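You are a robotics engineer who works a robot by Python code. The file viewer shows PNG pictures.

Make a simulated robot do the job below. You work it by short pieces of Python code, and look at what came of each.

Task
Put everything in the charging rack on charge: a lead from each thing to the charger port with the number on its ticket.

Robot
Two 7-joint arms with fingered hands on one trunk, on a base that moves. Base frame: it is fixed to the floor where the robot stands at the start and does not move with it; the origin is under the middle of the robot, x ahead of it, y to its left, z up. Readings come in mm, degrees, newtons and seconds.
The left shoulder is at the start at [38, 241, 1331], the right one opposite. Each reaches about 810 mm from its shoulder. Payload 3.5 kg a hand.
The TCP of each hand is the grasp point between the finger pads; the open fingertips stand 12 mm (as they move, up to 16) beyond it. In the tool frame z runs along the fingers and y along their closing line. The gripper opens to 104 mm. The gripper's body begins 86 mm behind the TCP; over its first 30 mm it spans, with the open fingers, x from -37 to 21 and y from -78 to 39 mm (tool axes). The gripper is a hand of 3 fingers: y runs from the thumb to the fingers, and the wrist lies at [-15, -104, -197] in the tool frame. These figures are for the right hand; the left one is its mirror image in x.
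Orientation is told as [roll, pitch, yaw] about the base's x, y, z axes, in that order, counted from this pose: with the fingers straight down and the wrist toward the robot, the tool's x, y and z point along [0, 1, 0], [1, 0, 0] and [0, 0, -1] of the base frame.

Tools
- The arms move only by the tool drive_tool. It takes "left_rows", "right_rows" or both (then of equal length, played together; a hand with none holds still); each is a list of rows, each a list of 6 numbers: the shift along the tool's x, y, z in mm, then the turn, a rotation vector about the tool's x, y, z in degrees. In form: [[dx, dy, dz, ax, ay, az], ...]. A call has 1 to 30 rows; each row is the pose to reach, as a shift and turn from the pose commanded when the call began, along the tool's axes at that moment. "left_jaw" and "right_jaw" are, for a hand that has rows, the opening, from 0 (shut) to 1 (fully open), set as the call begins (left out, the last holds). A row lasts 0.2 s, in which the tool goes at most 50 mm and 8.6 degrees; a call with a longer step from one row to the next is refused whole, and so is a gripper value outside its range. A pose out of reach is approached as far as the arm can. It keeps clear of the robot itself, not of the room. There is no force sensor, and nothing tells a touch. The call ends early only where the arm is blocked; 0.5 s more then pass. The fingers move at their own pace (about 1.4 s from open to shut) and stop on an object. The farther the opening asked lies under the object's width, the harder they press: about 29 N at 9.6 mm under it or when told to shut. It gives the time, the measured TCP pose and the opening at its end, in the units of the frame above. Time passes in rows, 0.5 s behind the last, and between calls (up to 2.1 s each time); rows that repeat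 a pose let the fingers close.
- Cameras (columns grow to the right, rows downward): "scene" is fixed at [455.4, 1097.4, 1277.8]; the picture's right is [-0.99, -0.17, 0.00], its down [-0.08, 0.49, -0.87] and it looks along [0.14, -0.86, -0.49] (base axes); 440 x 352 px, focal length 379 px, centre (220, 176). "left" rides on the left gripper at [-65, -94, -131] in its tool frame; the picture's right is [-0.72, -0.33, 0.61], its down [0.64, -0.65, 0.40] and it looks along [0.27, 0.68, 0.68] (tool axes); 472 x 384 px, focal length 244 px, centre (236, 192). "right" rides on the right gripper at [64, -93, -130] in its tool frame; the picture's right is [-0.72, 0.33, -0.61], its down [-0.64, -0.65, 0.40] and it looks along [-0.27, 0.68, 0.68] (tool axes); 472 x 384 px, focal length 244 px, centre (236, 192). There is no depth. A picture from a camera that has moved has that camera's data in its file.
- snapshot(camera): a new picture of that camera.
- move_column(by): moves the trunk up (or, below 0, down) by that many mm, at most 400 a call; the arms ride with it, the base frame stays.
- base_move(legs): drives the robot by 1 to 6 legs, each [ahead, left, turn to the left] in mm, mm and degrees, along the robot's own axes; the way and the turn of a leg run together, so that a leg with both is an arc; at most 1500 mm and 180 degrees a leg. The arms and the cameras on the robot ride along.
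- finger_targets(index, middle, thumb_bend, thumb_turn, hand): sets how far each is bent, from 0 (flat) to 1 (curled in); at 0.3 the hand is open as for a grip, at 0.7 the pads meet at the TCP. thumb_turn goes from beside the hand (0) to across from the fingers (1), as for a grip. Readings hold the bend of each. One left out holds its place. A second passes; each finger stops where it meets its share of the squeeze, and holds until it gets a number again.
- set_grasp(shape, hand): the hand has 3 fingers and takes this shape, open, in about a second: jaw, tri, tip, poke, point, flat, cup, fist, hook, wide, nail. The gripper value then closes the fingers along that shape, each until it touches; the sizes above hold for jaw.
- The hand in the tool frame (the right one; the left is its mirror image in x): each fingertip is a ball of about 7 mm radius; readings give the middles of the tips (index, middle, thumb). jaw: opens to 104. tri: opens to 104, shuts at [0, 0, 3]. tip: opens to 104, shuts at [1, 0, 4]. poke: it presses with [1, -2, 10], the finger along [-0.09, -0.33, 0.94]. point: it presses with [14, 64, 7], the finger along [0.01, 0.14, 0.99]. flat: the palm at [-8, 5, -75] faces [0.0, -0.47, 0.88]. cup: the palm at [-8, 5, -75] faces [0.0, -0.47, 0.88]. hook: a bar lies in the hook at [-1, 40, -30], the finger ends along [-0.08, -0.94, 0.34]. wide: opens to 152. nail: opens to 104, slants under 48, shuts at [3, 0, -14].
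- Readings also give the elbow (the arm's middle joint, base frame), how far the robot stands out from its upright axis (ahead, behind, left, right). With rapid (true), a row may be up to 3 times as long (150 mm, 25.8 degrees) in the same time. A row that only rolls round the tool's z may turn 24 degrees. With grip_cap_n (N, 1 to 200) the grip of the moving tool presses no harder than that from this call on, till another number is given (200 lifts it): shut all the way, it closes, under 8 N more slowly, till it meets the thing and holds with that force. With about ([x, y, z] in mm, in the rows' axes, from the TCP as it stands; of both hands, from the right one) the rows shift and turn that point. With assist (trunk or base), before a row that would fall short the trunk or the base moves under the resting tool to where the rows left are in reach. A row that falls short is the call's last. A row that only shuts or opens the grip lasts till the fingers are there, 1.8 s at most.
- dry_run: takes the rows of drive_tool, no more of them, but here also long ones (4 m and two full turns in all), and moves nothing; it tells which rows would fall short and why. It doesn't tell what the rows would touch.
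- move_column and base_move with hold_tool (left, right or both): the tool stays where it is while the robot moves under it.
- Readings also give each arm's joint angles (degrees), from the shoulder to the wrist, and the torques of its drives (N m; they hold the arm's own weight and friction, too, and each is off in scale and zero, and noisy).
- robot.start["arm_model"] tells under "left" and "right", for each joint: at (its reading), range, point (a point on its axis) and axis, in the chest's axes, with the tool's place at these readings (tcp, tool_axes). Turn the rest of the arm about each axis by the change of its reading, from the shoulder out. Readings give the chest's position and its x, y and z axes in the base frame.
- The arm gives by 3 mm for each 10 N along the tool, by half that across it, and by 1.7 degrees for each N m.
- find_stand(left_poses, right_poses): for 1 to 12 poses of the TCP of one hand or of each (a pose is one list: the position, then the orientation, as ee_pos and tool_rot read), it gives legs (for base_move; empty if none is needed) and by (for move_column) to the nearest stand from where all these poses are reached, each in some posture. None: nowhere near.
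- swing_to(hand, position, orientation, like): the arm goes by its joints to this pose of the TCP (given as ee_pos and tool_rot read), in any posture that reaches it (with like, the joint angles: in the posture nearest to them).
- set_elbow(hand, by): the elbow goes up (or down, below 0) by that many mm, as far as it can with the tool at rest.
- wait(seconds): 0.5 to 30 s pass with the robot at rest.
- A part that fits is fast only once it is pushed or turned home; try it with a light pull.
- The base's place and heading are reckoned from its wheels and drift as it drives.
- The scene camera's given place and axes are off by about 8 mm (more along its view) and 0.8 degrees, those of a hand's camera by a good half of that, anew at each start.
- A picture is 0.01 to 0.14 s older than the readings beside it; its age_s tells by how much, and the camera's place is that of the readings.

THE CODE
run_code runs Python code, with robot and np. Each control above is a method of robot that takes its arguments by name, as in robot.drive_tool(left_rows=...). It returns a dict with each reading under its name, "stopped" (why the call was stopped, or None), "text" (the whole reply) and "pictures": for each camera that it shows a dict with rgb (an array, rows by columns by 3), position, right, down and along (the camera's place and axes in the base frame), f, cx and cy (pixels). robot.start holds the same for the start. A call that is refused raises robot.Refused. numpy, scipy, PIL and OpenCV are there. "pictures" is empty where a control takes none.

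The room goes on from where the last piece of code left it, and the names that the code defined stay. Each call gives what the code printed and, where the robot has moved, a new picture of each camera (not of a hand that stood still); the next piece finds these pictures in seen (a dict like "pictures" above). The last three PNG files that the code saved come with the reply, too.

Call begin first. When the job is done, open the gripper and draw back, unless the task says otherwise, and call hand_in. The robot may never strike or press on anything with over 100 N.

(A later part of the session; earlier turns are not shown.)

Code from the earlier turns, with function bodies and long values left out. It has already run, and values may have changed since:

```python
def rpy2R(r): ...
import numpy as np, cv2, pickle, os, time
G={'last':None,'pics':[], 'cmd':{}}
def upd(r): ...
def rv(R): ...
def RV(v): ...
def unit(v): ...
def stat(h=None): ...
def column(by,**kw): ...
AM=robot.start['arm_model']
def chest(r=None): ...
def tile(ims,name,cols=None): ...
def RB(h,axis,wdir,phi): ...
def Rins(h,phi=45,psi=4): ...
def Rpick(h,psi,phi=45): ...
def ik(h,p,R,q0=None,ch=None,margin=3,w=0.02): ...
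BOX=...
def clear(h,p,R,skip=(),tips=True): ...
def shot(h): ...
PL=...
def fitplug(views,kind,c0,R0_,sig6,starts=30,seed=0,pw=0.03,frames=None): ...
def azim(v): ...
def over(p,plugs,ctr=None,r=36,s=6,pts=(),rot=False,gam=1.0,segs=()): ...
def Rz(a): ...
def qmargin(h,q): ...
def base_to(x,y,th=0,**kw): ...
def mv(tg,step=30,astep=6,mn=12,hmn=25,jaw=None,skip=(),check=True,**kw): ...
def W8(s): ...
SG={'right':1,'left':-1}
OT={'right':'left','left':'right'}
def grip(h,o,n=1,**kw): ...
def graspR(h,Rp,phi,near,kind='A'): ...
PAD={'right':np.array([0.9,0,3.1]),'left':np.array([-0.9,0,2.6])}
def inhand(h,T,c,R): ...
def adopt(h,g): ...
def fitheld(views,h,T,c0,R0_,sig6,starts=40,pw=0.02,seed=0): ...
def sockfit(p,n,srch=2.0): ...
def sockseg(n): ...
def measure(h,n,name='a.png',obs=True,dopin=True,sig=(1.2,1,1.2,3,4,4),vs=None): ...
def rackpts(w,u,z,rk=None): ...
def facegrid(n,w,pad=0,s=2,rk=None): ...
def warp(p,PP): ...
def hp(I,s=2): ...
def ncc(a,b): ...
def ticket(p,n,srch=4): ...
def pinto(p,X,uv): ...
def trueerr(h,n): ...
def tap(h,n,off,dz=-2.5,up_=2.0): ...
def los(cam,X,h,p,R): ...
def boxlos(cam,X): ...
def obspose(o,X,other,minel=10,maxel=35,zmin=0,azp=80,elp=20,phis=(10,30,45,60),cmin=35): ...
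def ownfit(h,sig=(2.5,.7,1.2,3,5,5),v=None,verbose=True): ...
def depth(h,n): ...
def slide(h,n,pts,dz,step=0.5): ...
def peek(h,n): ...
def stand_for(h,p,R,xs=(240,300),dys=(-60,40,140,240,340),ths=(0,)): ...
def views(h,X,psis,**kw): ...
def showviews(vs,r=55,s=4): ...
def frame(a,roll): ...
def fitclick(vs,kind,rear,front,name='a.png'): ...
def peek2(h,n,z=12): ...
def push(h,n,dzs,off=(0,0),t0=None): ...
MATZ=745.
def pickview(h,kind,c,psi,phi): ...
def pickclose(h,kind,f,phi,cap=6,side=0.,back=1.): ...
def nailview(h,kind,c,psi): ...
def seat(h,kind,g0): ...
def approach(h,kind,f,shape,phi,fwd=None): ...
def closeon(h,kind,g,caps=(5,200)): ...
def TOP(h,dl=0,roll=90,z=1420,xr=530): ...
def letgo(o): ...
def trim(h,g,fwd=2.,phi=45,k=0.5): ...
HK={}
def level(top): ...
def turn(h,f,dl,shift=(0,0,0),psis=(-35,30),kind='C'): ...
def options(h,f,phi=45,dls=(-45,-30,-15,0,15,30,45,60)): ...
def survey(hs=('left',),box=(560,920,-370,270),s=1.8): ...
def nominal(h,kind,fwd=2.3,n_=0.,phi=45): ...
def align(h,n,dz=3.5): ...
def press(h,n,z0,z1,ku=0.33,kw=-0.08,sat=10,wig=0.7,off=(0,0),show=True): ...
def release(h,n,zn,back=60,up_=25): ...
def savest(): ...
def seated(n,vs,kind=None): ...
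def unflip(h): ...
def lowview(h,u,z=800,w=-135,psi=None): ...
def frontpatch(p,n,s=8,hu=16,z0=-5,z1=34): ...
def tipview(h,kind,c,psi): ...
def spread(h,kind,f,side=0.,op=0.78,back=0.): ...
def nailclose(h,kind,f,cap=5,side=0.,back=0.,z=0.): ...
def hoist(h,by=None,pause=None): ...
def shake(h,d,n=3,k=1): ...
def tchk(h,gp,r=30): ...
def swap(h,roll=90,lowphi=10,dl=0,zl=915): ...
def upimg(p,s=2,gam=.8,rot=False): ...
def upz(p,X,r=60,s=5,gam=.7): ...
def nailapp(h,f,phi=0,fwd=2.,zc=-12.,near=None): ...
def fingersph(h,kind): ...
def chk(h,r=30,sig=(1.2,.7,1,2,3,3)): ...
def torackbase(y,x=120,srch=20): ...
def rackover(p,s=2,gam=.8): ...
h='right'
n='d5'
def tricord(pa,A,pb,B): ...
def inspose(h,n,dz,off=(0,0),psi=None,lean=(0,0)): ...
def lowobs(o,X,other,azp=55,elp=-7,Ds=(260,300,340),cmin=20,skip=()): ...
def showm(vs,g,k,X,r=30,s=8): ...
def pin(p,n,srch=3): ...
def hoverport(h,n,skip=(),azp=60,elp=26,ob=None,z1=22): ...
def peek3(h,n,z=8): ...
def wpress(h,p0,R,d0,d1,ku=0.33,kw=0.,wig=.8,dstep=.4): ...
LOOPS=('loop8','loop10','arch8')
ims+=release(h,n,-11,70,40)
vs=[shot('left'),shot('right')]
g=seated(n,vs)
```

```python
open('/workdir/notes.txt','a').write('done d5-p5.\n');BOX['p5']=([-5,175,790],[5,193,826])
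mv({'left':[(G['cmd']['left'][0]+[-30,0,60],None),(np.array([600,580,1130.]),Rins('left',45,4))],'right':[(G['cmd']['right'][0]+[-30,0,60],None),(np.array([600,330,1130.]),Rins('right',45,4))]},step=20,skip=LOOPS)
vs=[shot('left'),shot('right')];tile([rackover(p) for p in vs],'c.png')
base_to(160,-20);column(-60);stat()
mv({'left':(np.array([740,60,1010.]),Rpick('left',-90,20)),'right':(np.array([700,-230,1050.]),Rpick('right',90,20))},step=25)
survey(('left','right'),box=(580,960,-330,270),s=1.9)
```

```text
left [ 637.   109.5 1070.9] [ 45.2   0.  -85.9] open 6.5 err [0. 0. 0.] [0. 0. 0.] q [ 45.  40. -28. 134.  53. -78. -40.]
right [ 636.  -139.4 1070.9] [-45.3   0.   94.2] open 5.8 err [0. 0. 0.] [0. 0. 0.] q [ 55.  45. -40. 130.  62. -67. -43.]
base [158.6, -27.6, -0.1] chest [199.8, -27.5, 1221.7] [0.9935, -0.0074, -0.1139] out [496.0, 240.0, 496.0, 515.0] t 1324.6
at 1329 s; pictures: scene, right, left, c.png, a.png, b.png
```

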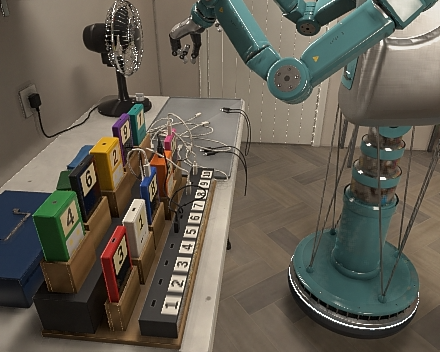

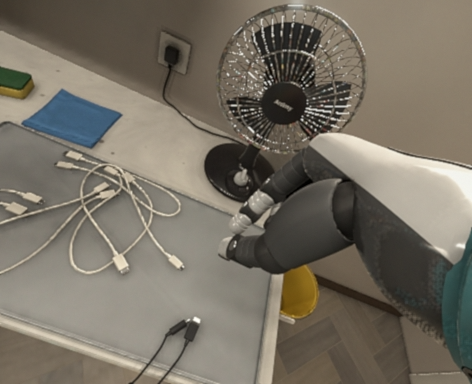

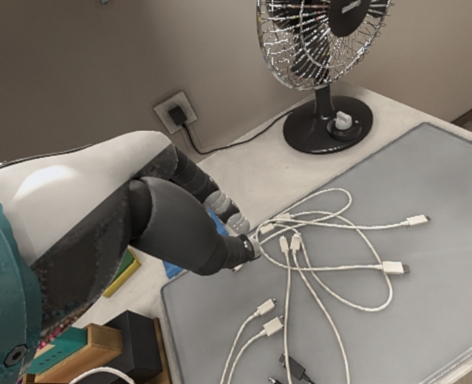

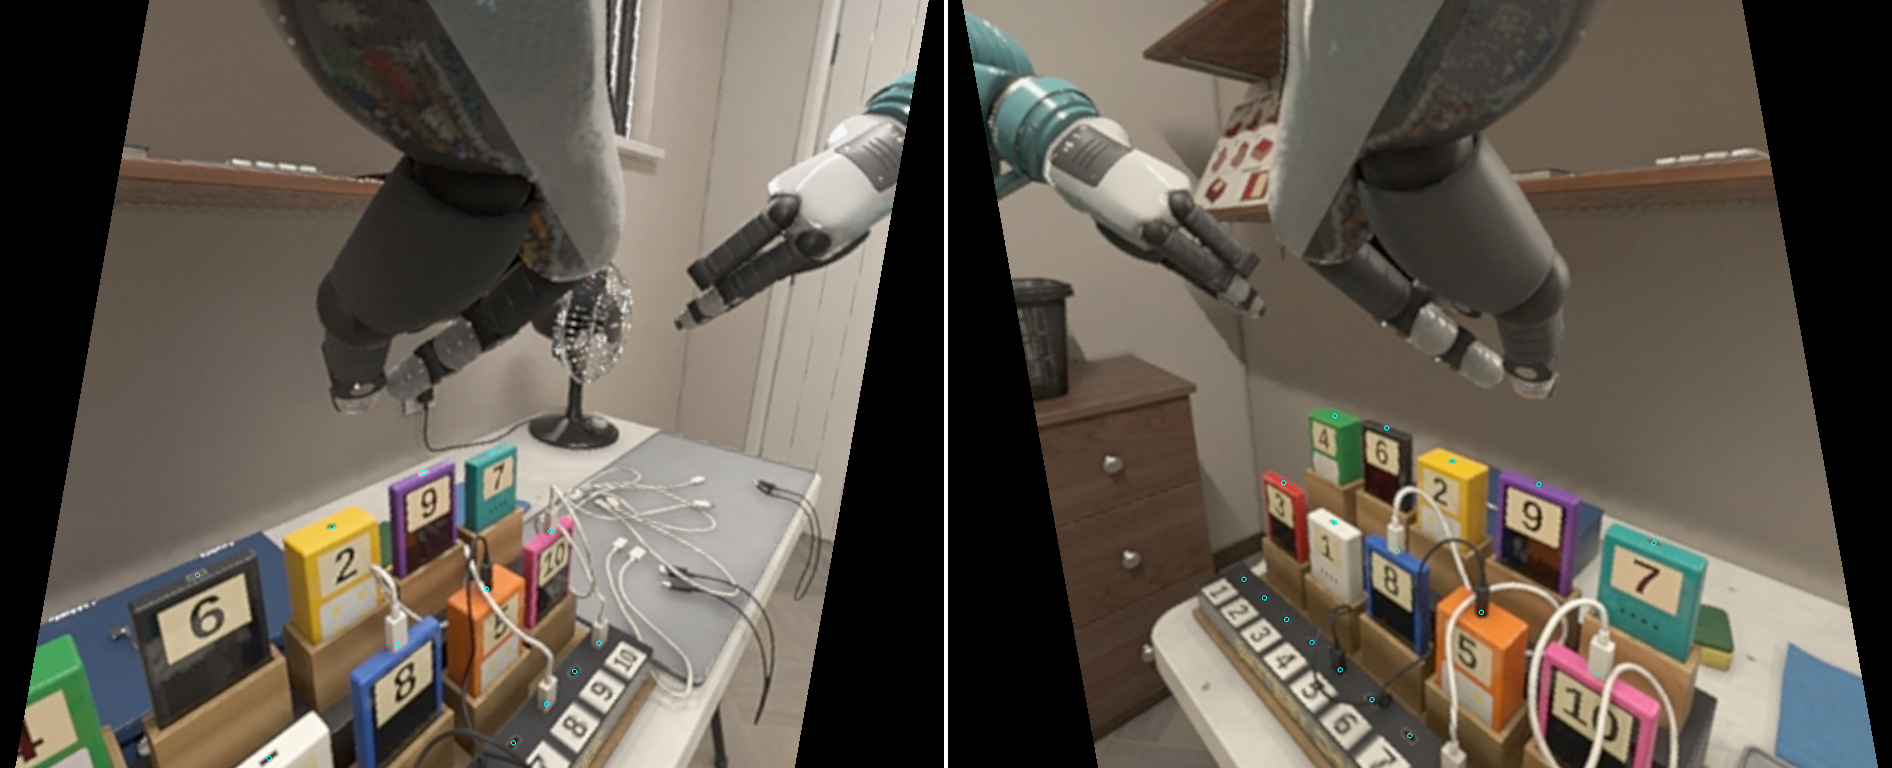

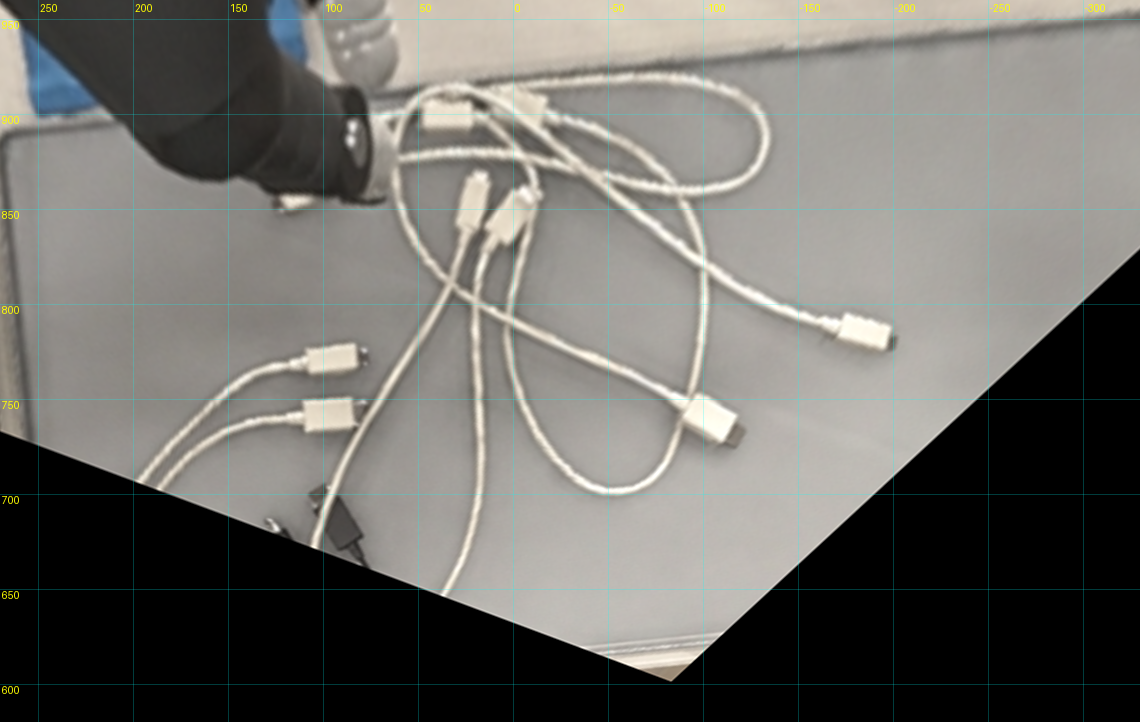

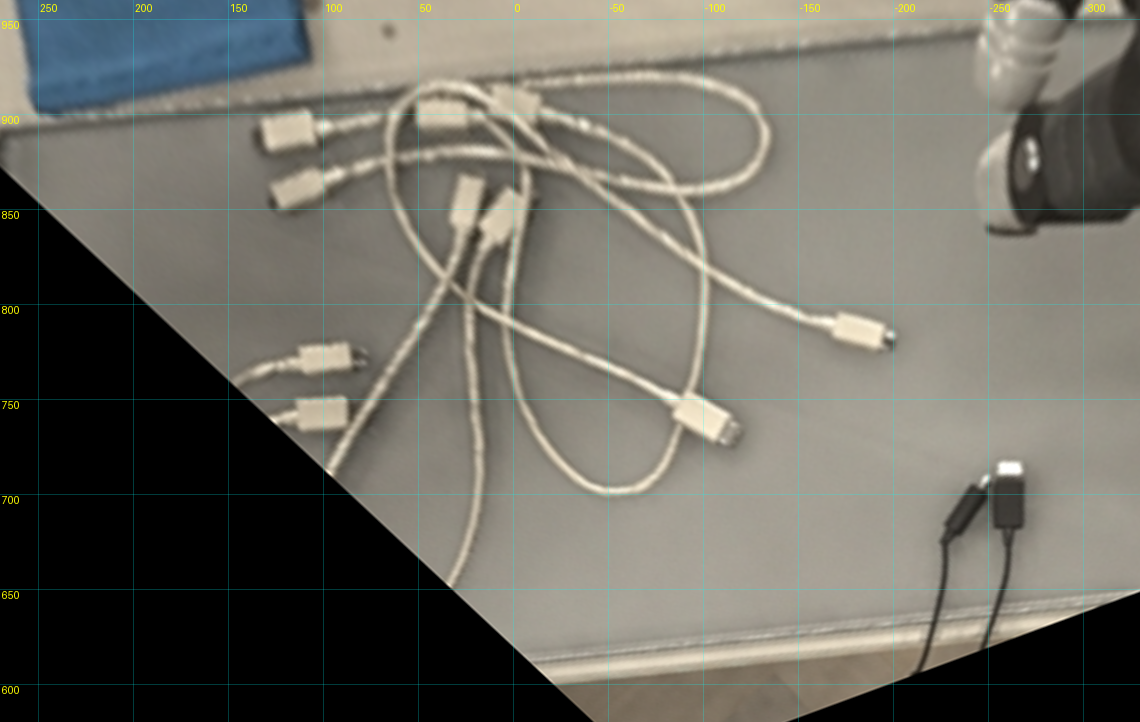

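```python
src='''
def park(h,z=1080):
    b=G['last']['robot x, y, heading'];return np.array([b[0]+440,b[1]-SG[h]*260,z]),Rins(h,45,0)
def gopick(h,kind,xy,psi,**kw):
    o=OT[h];c=np.array([xy[0],xy[1],MATZ+4]);R=Rpick(h,psi,0);b=stand_for(h,c,R,**kw)
    bb=G['last']['robot x, y, heading']
    mv({o:park(o,1130),h:(np.array([bb[0]+480,bb[1]-SG[h]*110,1090]),Rpick(h,psi,10))},step=25)
    base_to(*b);unflip(h)
'''
open('/workdir/lib29.py','a').write(src);exec(src)
h='left';gopick(h,'C',(785,-184),-103)
f,v=nailview(h,'C',(785,-184),-103);over(v,[('C',f[0],f[1])],r=40,s=6,gam=.8).save('a.png')
```

```text
stand (26, (300, np.float64(-124.0), 0), array([  66,    3, -104,   74,   23,  -60,   86]))
plug [ 786.13 -182.82  748.8 ] -105.0 3.18
at 1339 s; pictures: scene, right, left, a.png
```

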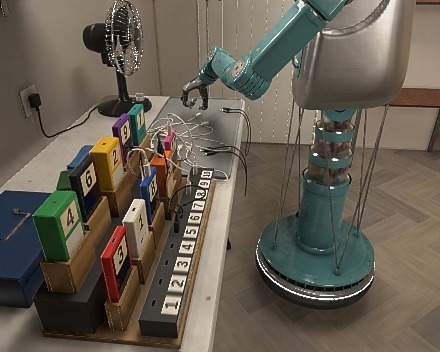

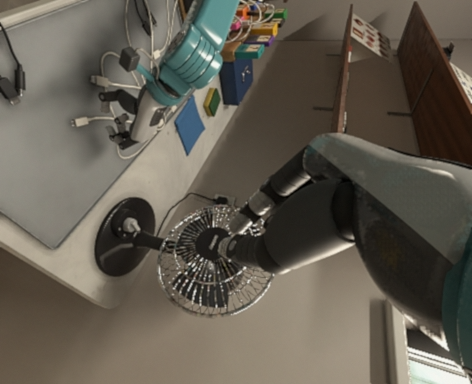

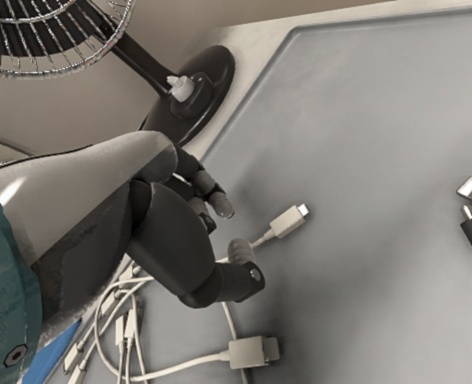

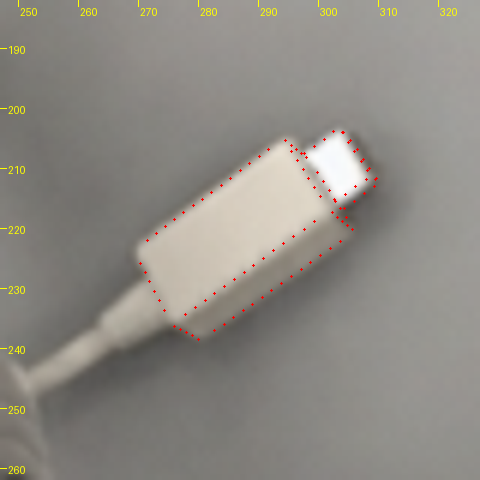

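```python
ims=nailclose(h,'C',f);tile(ims,'a.png')
```

```text
touch -2.3 err [-0.3  0.6  2.2] F [ 2. -1. -0.]
in hand [ -2.6   0.  -10.2] [-1.    0.01  0.05] 2.05 [[-3.6, 9.8, -14.2], [-1.8, -13.1, -15.3]]
at 1347 s; pictures: scene, left, a.png
```

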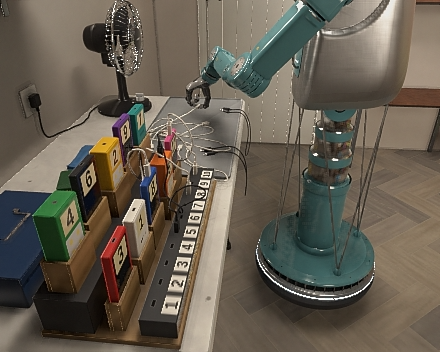

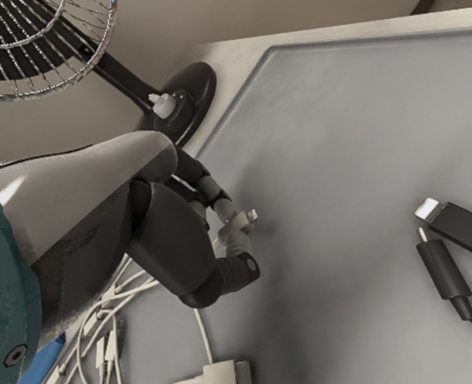

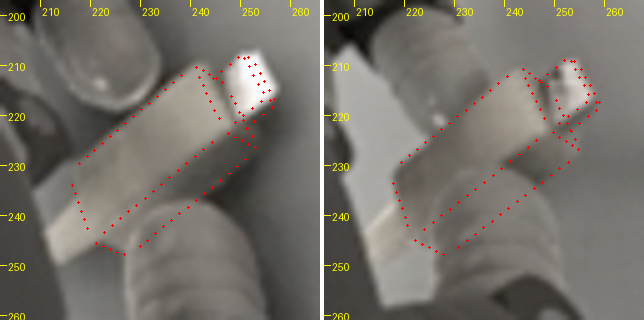

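```python
vs=hoist(h,-60);showviews(vs,r=70,s=4)
```

```text
top open 7.3 [[-4.1, 9.1, -14.2], [-2.7, -13.9, -14.4]]
at 1380 s; pictures: scene, right, left, a.png
```

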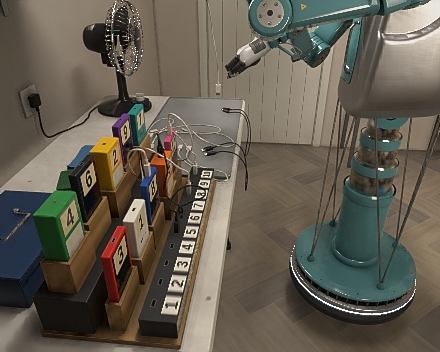

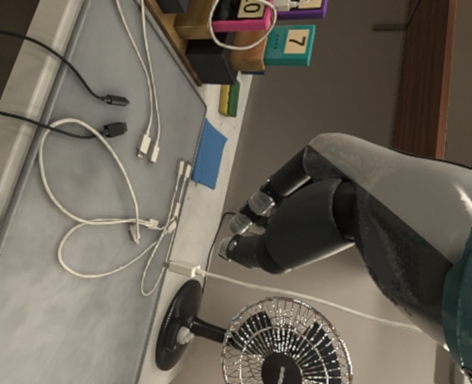

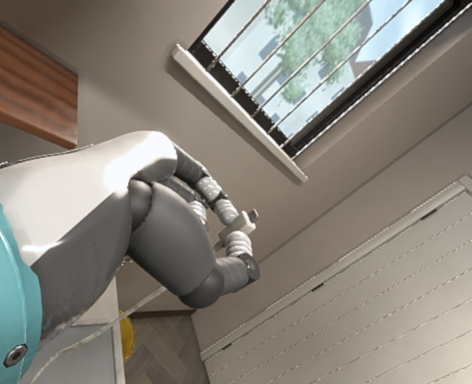

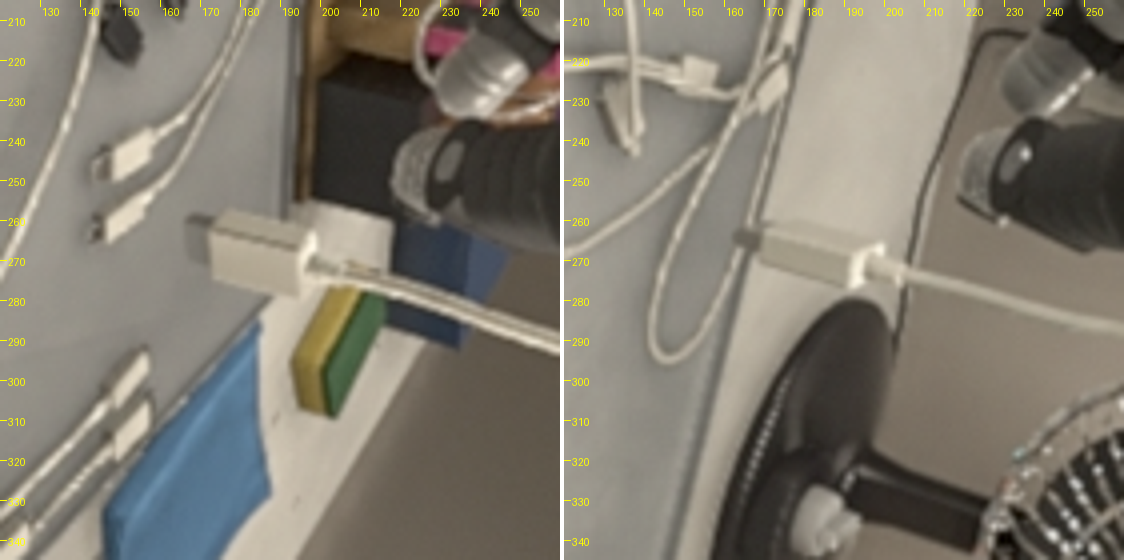

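```python
f=fitclick(vs,'A',[(196.5,270.5),(195.5,271)],[(173.5,266),(170.5,265.5)]);options('right',f,dls=(-30,-15,0,15,30))
```

```text
A L 26.2 [0.63, 0.65] [0.59, 0.62] c [681.8  -51.34 895.5 ] axis [ 0.04  0.01 -1.  ] az -74 [1.52, 1.47, 1.93, 1.92, 1.68, 1.57] 1.98
-30 top 38: z[ 0.2  0.7 -0.7] m9 c134
-15 top 55:
0 top 42: z[ 0.2 -0.7 -0.7] m5 c135
15 top 31: z[ 0.4 -0.6 -0.7] m10 c135
30 top 22: z[ 0.5 -0.5 -0.7] m14 c135
at 1380 s; pictures: a.png
```

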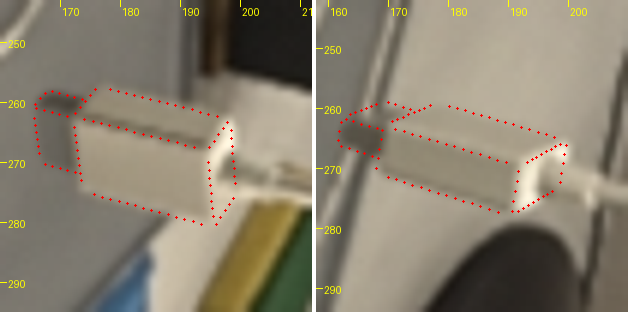

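```python
src='''
def autoturn(h,f,kind,phi=45,need=18):
    o=OT[h];ch=chest();tp,tR=G['cmd'][o];L=[]
    for dl in (0,-15,15,-30,30,-45,45):
      for sh in ((0,0,0),(60,0,0),(0,-70,0),(0,70,0),(60,-70,0),(60,70,0),(-50,0,0),(0,0,60),(60,0,60)):
        sh=np.array(sh,float);q,e=ik(o,tp+sh,Rz(dl)@tR,margin=3)
        if e>1.5: continue
        mt=qmargin(o,q);c=tp+sh+Rz(dl)@(f[0]-tp);Rp=Rz(dl)@f[1];R=graspR(h,Rp,phi,Rins(h,phi,0),kind)
        q,e=ik(h,c,R,margin=3)
        if e>1.5: continue
        cl=clear(h,c,R)[0]
        if cl<40: continue
        m=qmargin(h,q);L.append((min(m,mt,need)-abs(dl)/20-np.linalg.norm(sh)/60-2*(dl!=0 or sh.any()),dl,sh,round(m),round(mt),round(azim(R[:,2]))))
    L.sort(key=lambda t:-t[0]);print(L[0]);b=L[0]
    if b[1]==0 and not b[2].any(): return f,None
    az=b[5];ps=(np.clip(az-30,-35,5),np.clip(az+30,-5,38))
    f,vs=turn(h,f,b[1],b[2],psis=(-35,30) if h=='left' else (-25,35),kind=kind)
    tile([over(p,[(kind,f[0],f[1])],r=26,s=6) for p in vs],'b.png');return f,vs
'''
open('/workdir/lib29.py','a').write(src);exec(src)
f,_=autoturn('right',f,'A')
```

```text
(np.float64(14.5), 30, array([0., 0., 0.]), 20, 26, -41)
[ 0.22  2.37 -0.07] [ 3.91 -0.   -0.13] 2.15
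at 1397 s; pictures: scene, right, left, b.png
```

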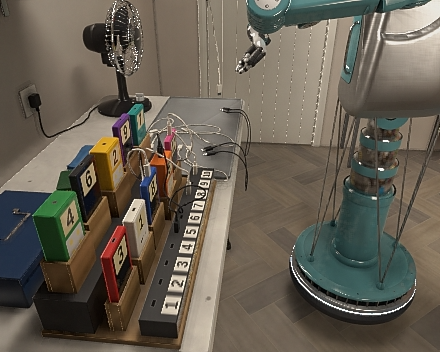

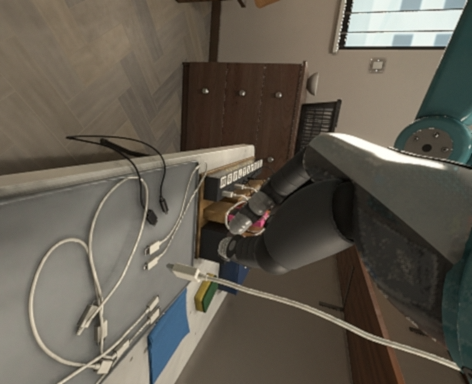

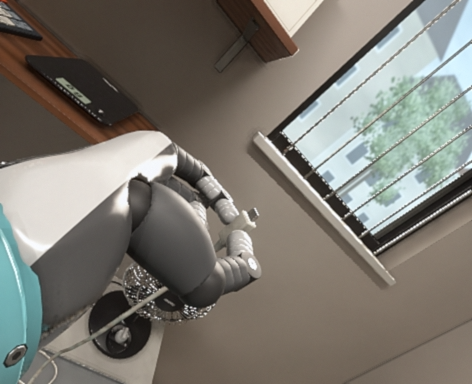

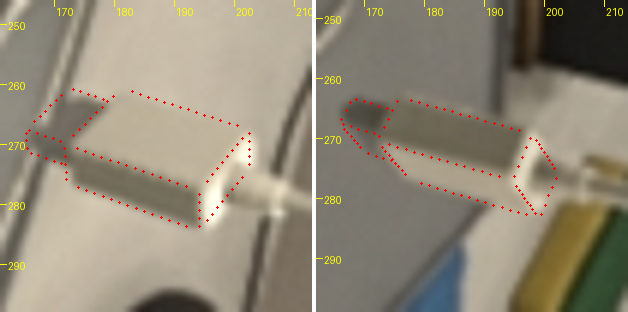

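```python
def take(h,kind,f,caps=(4,12,25)):
    HK[h]=kind;g,I=approach(h,kind,f,'tip',45);trim(h,g);I2=closeon(h,kind,g,caps);tile([I,I2],'a.png')
take('right','A',f)
```

```text
pred {'fwd': 2.1, 'y': -0.1, 'n': -0.3, 'phi': 45.2, 'skew': -0.1, 'roll': -0.1} 
seen {'fwd': 3.6, 'y': -2.6, 'n': 0.6, 'phi': 46.0, 'skew': 0.5, 'roll': 1.5} 2.6
right {'fwd': 1.8, 'y': 0.6, 'n': -1.6, 'phi': 46.7, 'skew': -1.1, 'roll': 3.0} 2.3
10.5 [[1.2, 11.6, 4.0], [-9.7, -1.6, -57.9], [1.1, -11.7, 2.3]]
at 1409 s; pictures: scene, right, a.png
```

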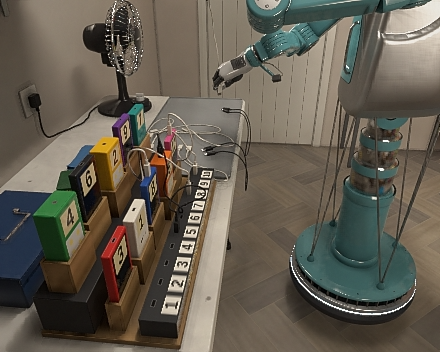

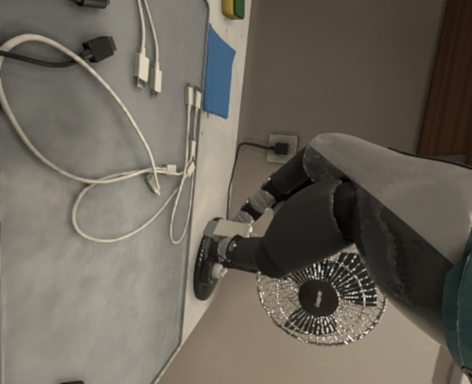

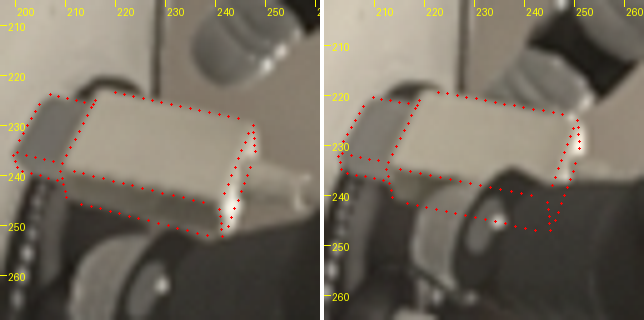

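```python
src='''
def flip(h,roll=110,zl=915):
    o=OT[h];swap(h,roll=roll,lowphi=10,zl=zl);I=chk(h);ft=G['last'][h+'_fingertips'];sep=ft[0][1]-ft[2][1];I.save('b.png')
    if sep<17: raise Exception('grip lost')
    letgo(o);W8(5);s=SG[o];vs=views(o,TOP(h)[0]-[0,0,520],(s*35,-s*30),up_=55);showviews(vs,r=60,s=4);return vs
'''
open('/workdir/lib29.py','a').write(src);exec(src)
vs=flip('right')
```

```text
right A [3.6 0.3 3.5] [ 0.69 -0.02  0.72] 2.92 [[1.2, 11.6, 4.0], [0.2, -12.0, 2.8]]
at 1443 s; pictures: scene, right, left, b.png, a.png
```

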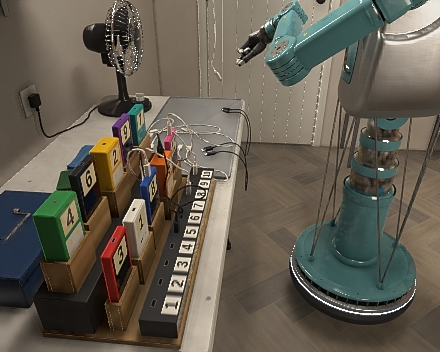

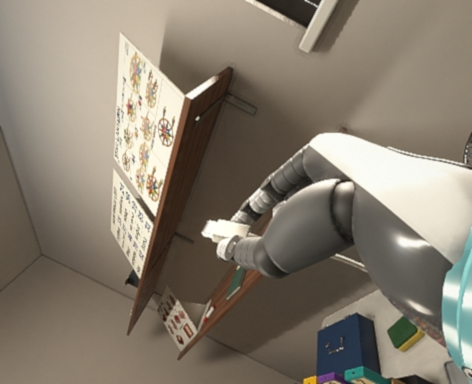

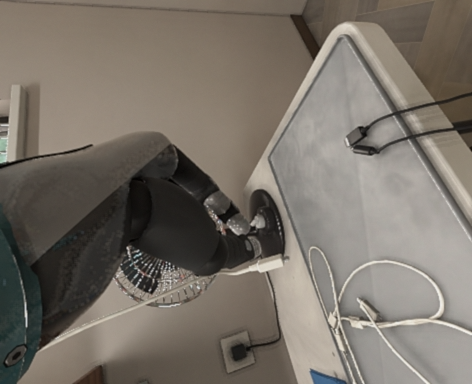

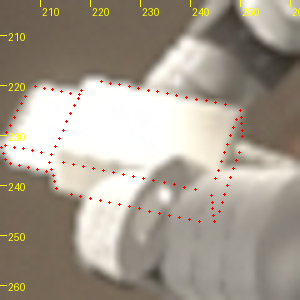

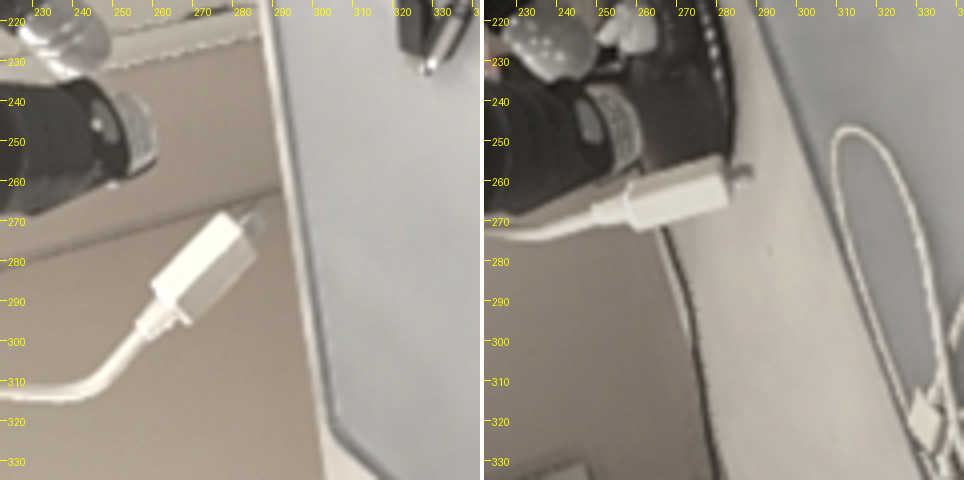

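```python
f=fitclick(vs,'C',[(264.5,291),(259.5,265.5)],[(281,273.5),(281.5,260.5)]);f,_=autoturn('left',f,'C')
```

```text
C L 23.6 [0.25, 0.25] [0.76, 0.8] c [ 695.69 -135.01  913.14] axis [-0.5  -0.05 -0.86] az 1 [2.75, 2.66, 2.47, 2.57, 2.62, 2.51] 2.78
(np.float64(18.0), 0, array([0., 0., 0.]), 36, 31, -6)
at 1443 s; pictures: a.png
```

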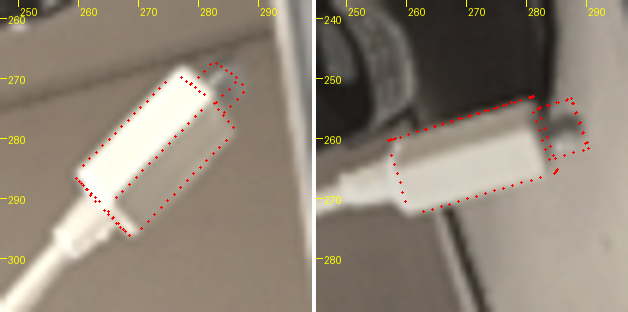

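```python
take('left','C',f)
```

```text
pred {'fwd': 1.8, 'y': -0.1, 'n': -0.2, 'phi': 45.0, 'skew': 0.0, 'roll': -0.0} 
seen {'fwd': 1.5, 'y': -2.7, 'n': 1.7, 'phi': 44.9, 'skew': -1.7, 'roll': -4.4} 1.89
left {'fwd': 2.5, 'y': -0.7, 'n': 2.0, 'phi': 46.3, 'skew': -5.4, 'roll': -1.9} 1.52
0.0 [[-1.3, 9.2, 3.9], [9.5, -2.4, -58.2], [-0.2, -8.8, 3.4]]
at 1454 s; pictures: scene, left, a.png
```

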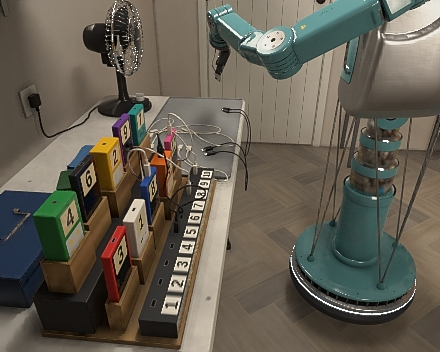

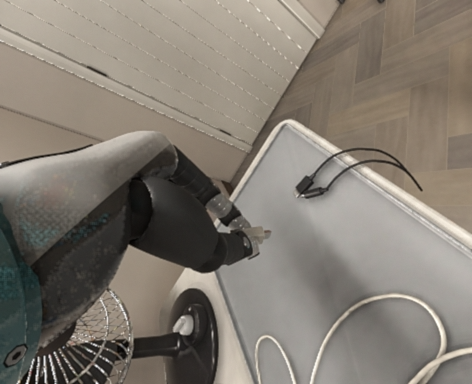

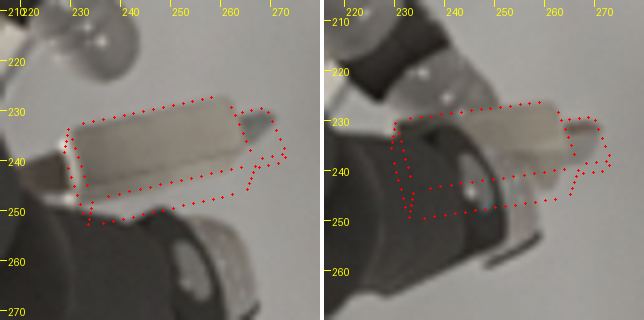

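```python
letgo('left');W8(5)
vs=views('left',f[0],(-35,0,35),up_=55);showviews(vs,r=36,s=7)
```

```text
at 1473 s; pictures: scene, left, a.png
```

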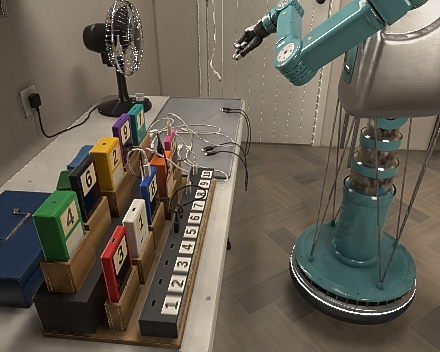

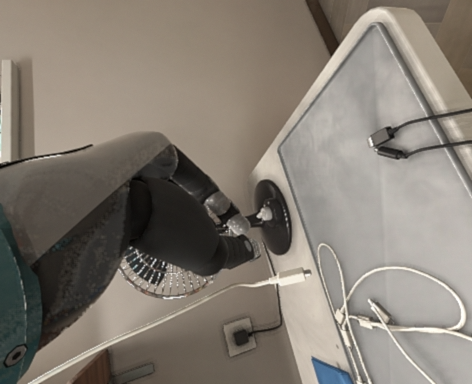

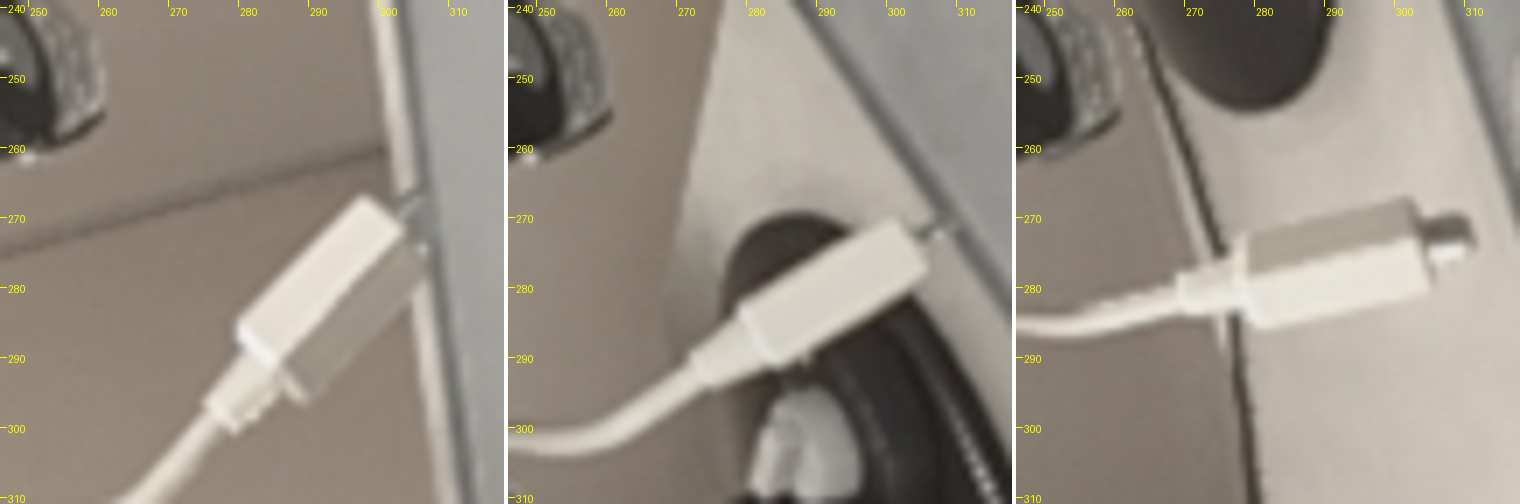

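```python
f=fitclick(vs,'C',[(285,291),(282,286.5),(278.5,279.5)],[(302,273.5),(303.5,273.5),(303,274)]);f,_=autoturn('left',f,'C')
```

```text
C L 24.1 [0.67, 0.57, 0.82] [0.32, 0.75, 0.56] c [ 701.27 -133.58  912.88] axis [-0.49 -0.04 -0.87] az 78 [2.09, 2.07, 2.04, 2.75, 2.73, 2.48] 2.78
(np.float64(2.9758121539985014), 0, array([ 0., 70.,  0.]), 6, 21, 108)
[-0.36 -6.27  1.7 ] [4.15 0.11 2.07] 2.46
at 1490 s; pictures: scene, right, left, a.png, b.png
```

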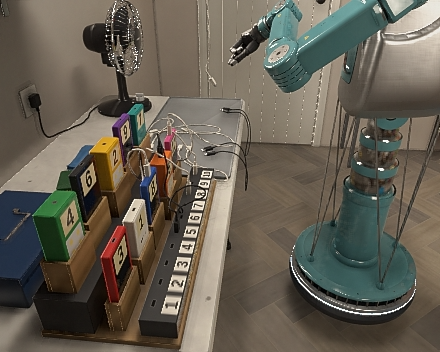

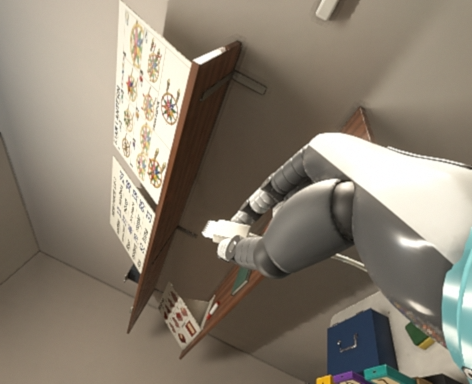

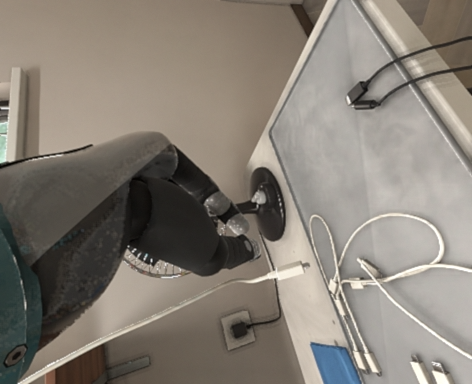

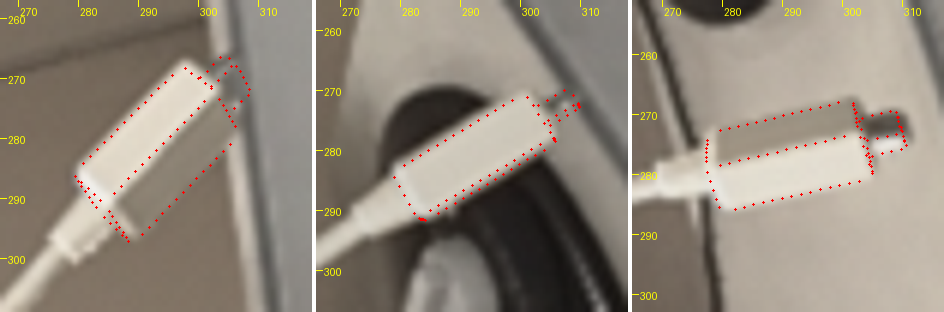

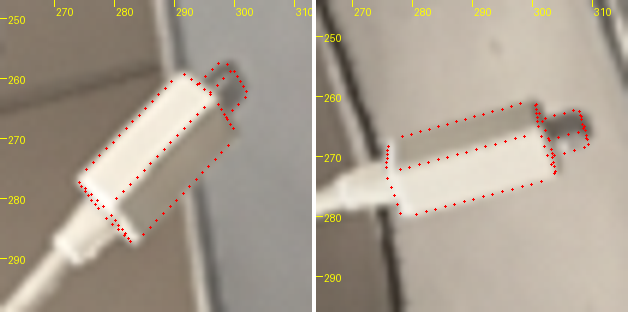

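```python
src='''
NEAR={}
def autoturn(h,f,kind,phi=45,need=18):
    o=OT[h];ch=chest();tp,tR=G['cmd'][o];L=[]
    for dl in (0,-15,15,-30,30,-45,45):
      for sh in ((0,0,0),(60,0,0),(0,-70,0),(0,70,0),(60,-70,0),(60,70,0),(-50,0,0),(0,0,60),(60,0,60)):
        sh=np.array(sh,float);q,e=ik(o,tp+sh,Rz(dl)@tR,margin=3)
        if e>1.5: continue
        mt=qmargin(o,q);c=tp+sh+Rz(dl)@(f[0]-tp);Rp=Rz(dl)@f[1]
        for k in (1,-1):
            R=RB(h,Rp[:,0],k*Rp[:,1],phi);az=azim(np.cross(R[:,1],[0,0,1])*SG[h])
            if not -55<SG[h]*az<115: continue
            q,e=ik(h,c,R,margin=3)
            if e>1.5: continue
            if clear(h,c,R)[0]<40: continue
            m=qmargin(h,q);L.append((min(m,mt,need)-abs(dl)/20-np.linalg.norm(sh)/60-2*(dl!=0 or sh.any()),dl,sh,round(m),round(mt),round(az),R))
    L.sort(key=lambda t:-t[0]);print(L[0][:6]);b=L[0];NEAR[h]=b[6]
    if b[1]==0 and not b[2].any(): return f,None
    f,vs=turn(h,f,b[1],b[2],psis=(-35,30) if h=='left' else (-25,35),kind=kind)
    tile([over(p,[(kind,f[0],f[1])],r=26,s=6) for p in vs],'b.png');return f,vs
def approach(h,kind,f,shape,phi,fwd=None):
    near=NEAR.pop(h,None);near=Rins(h,phi,0) if near is None else near;R=graspR(h,f[1],phi,near,kind)
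    p=f[0]-(2 if fwd is None else fwd)*f[1][:,0]-R@PAD[h]
    n=R[:,2]-f[1][:,0]*(f[1][:,0]@R[:,2]);n=unit(n)
    p0,R0=G['cmd'][h];d0=(p0-f[0])*[1,1,0];d1=-55*n*[1,1,0];mid=f[0]+unit(unit(d0)+unit(d1)+1e-6)*70+[0,0,30]
    mv({h:[(mid,R0@RV(.5*rv(R0.T@R))),(p-55*n,R)]})
    if G['last'][h+'_shape']!=shape: upd(robot.set_grasp(shape=shape,hand=h))
    grip(h,(PL[kind]['W']+17)/104);mv({h:(p,R)},step=8);W8(1);a=shot(h)
    g=fitplug([a],kind,f[0],f[1],[1.5,1.2,1.2,4*(kind!='B'),2.5,2.5],20);print('pred',inhand(h,a['T'],f[0],f[1]),'\\nseen',inhand(h,a['T'],g[0],g[1]),g[2])
    return g,over(a,[(kind,g[0],g[1])],r=32,s=5,gam=.8)
def take(h,kind,f,caps=(4,12,25)):
    HK[h]=kind;g,I=approach(h,kind,f,'tip',45);trim(h,g);I2=closeon(h,kind,g,caps);tile([I,I2],'a.png')
'''
open('/workdir/lib29.py','a').write(src);exec(src)
f,_=autoturn('left',f,'C')
```

```text
(np.float64(2.5580379295981857), -45, array([0., 0., 0.]), 23, 7, 24)
Traceback (most recent call last):
  File "code214", line 35, in <module>
    f,_=autoturn('left',f,'C')
        ~~~~~~~~^^^^^^^^^^^^^^
Exception: dry: right hand would fall short: row 6, 7, 8, 9, 10, 11, 12, 13, 14, 15 (row 6: joint 3, 5 at its end (1 is at the shoulder); short by 1.0 mm and 4.0 degrees; another posture of the arm reaches the last pose; with assist the robot looks for a place from which the rows are in reach)
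at 1491 s; pictures: scene, left
```

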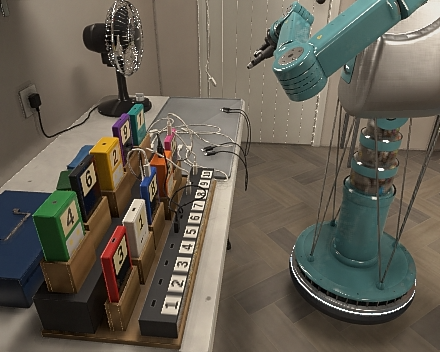

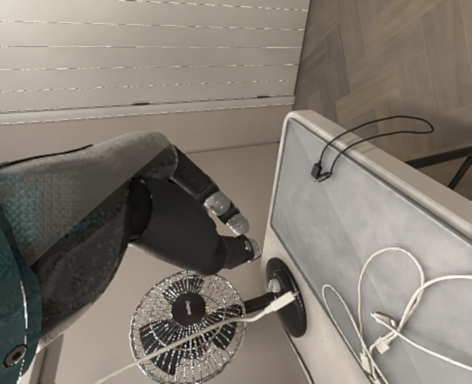

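```python
stat();ch=chest();tp,tR=G['cmd']['right']
for dl in (-30,-15,0,15,30,45,60,75):
  for sh in ((0,0,0),(-70,-70,0),(0,-120,0),(-70,0,0),(70,-70,0)):
    sh=np.array(sh,float);q,e=ik('right',tp+sh,Rz(dl)@tR,margin=3);mt=qmargin('right',q) if e<1.5 else -1
    if mt<0: continue
    c=tp+sh+Rz(dl)@(f[0]-tp);Rp=Rz(dl)@f[1];s=''
    for k in (1,-1):
        R=RB('left',Rp[:,0],k*Rp[:,1],45);q,e=ik('left',c,R,margin=3)
        if e<1.5: s+=' z%s m%d %s'%(R[:,2].round(1),qmargin('left',q),q.round())
    print(dl,sh,round(mt),s)
```

```text
left [581.7 -79.3 969.3] [ 45.   -0.1 -90.2] open 5.4 err [ 0.42  0.29 -0.15] [-0.05  0.   -0.11] q [ 56.  34. -73. 133.  22. -66. -13.]
right [ 686.4  -47.8 1421. ] [110.2   0.1   0. ] open 9.2 err [ 0.86 -0.32  0.53] [ 0.07  0.04 -0.  ] q [ 138.   30. -119.  105.  142.   31.   83.]
base [155.1, -87.3, -0.4] chest [197.6, -87.0, 1221.5] [0.9932, -0.0075, -0.1159] out [575.0, 240.0, 452.0, 441.0] t 1491.4
-15 [   0. -120.    0.] 9 
-15 [ 70. -70.   0.] 12 
0 [0. 0. 0.] 21  z[-0.2  0.6 -0.7] m10 [  70.  -12.  -63.   52.   21. -100.   12.]
0 [-70. -70.   0.] 19  z[-0.2  0.6 -0.7] m3 [  67.  -20.  -66.   56.   20. -108.   21.]
0 [   0. -120.    0.] 35 
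0 [-70.   0.   0.] 10  z[-0.2  0.6 -0.7] m5 [  71.   -3.  -76.   76.   35. -109.   29.]
0 [ 70. -70.   0.] 47 
15 [0. 0. 0.] 38  z[-0.3  0.6 -0.7] m3 [ 74. -19. -57.  34.  18. -99.  19.]
15 [-70. -70.   0.] 30 
15 [   0. -120.    0.] 13 
15 [-70.   0.   0.] 32  z[-0.3  0.6 -0.7] m4 [  74.   -5.  -77.   67.   40. -111.   39.]
15 [ 70. -70.   0.] 9 
30 [0. 0. 0.] 6 
30 [-70. -70.   0.] 8 
30 [   0. -120.    0.] 3 
30 [-70.   0.   0.] 17  z[-0.5  0.5 -0.7] m4 [  78.   -7.  -80.   58.   48. -110.   51.]
45 [-70. -70.   0.] 3  z[ 0.1 -0.9 -0.5] m7 [  85.    7. -140.   43.   34.   83.    1.]
45 [-70.   0.   0.] 3  z[ 0.1 -0.9 -0.5] m9 [  86.   16. -138.   46.   29.   88.   -0.] z[-0.6  0.3 -0.7] m4 [  80.   -8.  -82.   50.   55. -111.   61.]
at 1491 s; pictures: none, as the robot has not moved
```

```python
L=[]
for dl in (-75,-60,-45,-30,45,60,75):
  for roll in (80,95,110):
   for sh in ((0,0,0),(0,-120,0),(0,-240,0),(70,-70,0),(70,-180,0),(-70,0,0),(-70,70,0),(0,100,0),(70,60,0)):
    sh=np.array(sh,float);Rt=rpy2R([roll,0,dl]);q,e=ik('right',tp+sh,Rt,margin=3);mt=qmargin('right',q) if e<1.5 else -1
    if mt<5: continue
    c=tp+sh+Rz(dl)@(f[0]-tp);Rp=Rz(dl)@f[1]
    for k in (1,-1):
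        R=RB('left',Rp[:,0],k*Rp[:,1],45);ql,e=ik('left',c,R,margin=3)
        if e<1.5: L.append((round(min(mt,qmargin('left',ql))),dl,roll,sh.tolist(),R[:,2].round(1).tolist(),q.round().tolist(),ql.round().tolist()))
L.sort(key=lambda t:-t[0])
for l in L[:14]: print(l)
print(AM['right']['range'])
```

```text
(11, -60, 110, [0.0, 0.0, 0.0], [0.5, 0.5, -0.7], [89.0, -4.0, -60.0, 104.0, 153.0, 102.0, -25.0], [71.0, 12.0, -78.0, 93.0, 41.0, -83.0, -22.0])
(9, -60, 110, [70.0, 60.0, 0.0], [0.5, 0.5, -0.7], [93.0, -14.0, -61.0, 77.0, 152.0, 87.0, -16.0], [75.0, 17.0, -78.0, 82.0, 48.0, -73.0, -35.0])
(9, 45, 80, [-70.0, 0.0, 0.0], [0.1, -0.9, -0.5], [103.0, 17.0, -51.0, 65.0, 134.0, -68.0, 43.0], [86.0, 16.0, -138.0, 46.0, 29.0, 88.0, -0.0])
(9, 45, 80, [-70.0, 70.0, 0.0], [0.1, -0.9, -0.5], [105.0, 7.0, -52.0, 59.0, 131.0, -64.0, 42.0], [85.0, 22.0, -138.0, 43.0, 25.0, 95.0, -1.0])
(7, -75, 95, [70.0, -70.0, 0.0], [0.6, 0.3, -0.7], [93.0, -4.0, -52.0, 91.0, 157.0, 105.0, -39.0], [78.0, -0.0, -81.0, 66.0, 53.0, -68.0, -46.0])
(7, -60, 110, [70.0, -70.0, 0.0], [0.5, 0.5, -0.7], [85.0, 6.0, -53.0, 102.0, 157.0, 87.0, -25.0], [76.0, -7.0, -77.0, 57.0, 44.0, -72.0, -34.0])
(7, -45, 110, [0.0, 0.0, 0.0], [0.3, 0.6, -0.7], [76.0, -4.0, -46.0, 112.0, 157.0, 83.0, -36.0], [69.0, 6.0, -74.0, 85.0, 35.0, -90.0, -13.0])
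(7, -45, 110, [-70.0, 0.0, 0.0], [0.3, 0.6, -0.7], [80.0, -4.0, -52.0, 124.0, 157.0, 99.0, -36.0], [64.0, 8.0, -75.0, 102.0, 31.0, -100.0, -5.0])
(7, -45, 110, [-70.0, 70.0, 0.0], [0.3, 0.6, -0.7], [89.0, -10.0, -61.0, 111.0, 157.0, 101.0, -25.0], [64.0, 21.0, -74.0, 112.0, 34.0, -98.0, -6.0])
(6, -75, 110, [70.0, -70.0, 0.0], [0.6, 0.3, -0.7], [97.0, 3.0, -68.0, 92.0, 158.0, 103.0, -16.0], [78.0, -0.0, -81.0, 66.0, 53.0, -68.0, -46.0])
(6, -60, 110, [0.0, -120.0, 0.0], [0.5, 0.5, -0.7], [80.0, 12.0, -47.0, 123.0, 158.0, 97.0, -35.0], [72.0, -12.0, -78.0, 67.0, 37.0, -81.0, -24.0])
(4, 45, 80, [-70.0, 0.0, 0.0], [-0.6, 0.3, -0.7], [103.0, 17.0, -51.0, 65.0, 134.0, -68.0, 43.0], [80.0, -8.0, -82.0, 50.0, 55.0, -111.0, 61.0])
(4, 45, 80, [-70.0, 70.0, 0.0], [-0.6, 0.3, -0.7], [105.0, 7.0, -52.0, 59.0, 131.0, -64.0, 42.0], [81.0, 7.0, -84.0, 67.0, 59.0, -111.0, 63.0])
[[-66.0, 170.0], [-23.0, 147.0], [-147.0, 147.0], [2.0, 144.0], [-164.0, 164.0], [-115.0, 115.0], [-172.0, 172.0]]
at 1491 s; pictures: none, as the robot has not moved
```

```python
Rs=[RB('left',f[1][:,0],k*f[1][:,1],45) for k in (1,-1)];NEAR['left']=max(Rs,key=lambda R:R[1,2])
HK['left']='C';g,I=approach('left','C',f,'tip',45);I.save('a.png');stat('left')
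```

```text
pred {'fwd': 2.4, 'y': 0.2, 'n': 0.6, 'phi': 44.9, 'skew': 0.0, 'roll': 0.0} 
seen {'fwd': 3.0, 'y': 1.0, 'n': 0.5, 'phi': 45.6, 'skew': 1.3, 'roll': 1.7} 2.28
left [702.9 -71.9 920.1] [ 32.5  29.1 -21.5] open 26.9 err [ 0.08 -0.78  1.12] [ 0.16 -0.01 -0.11] q [ 82. -10. -84.  50.  46. -94.  20.]
at 1499 s; pictures: scene, left, a.png
```

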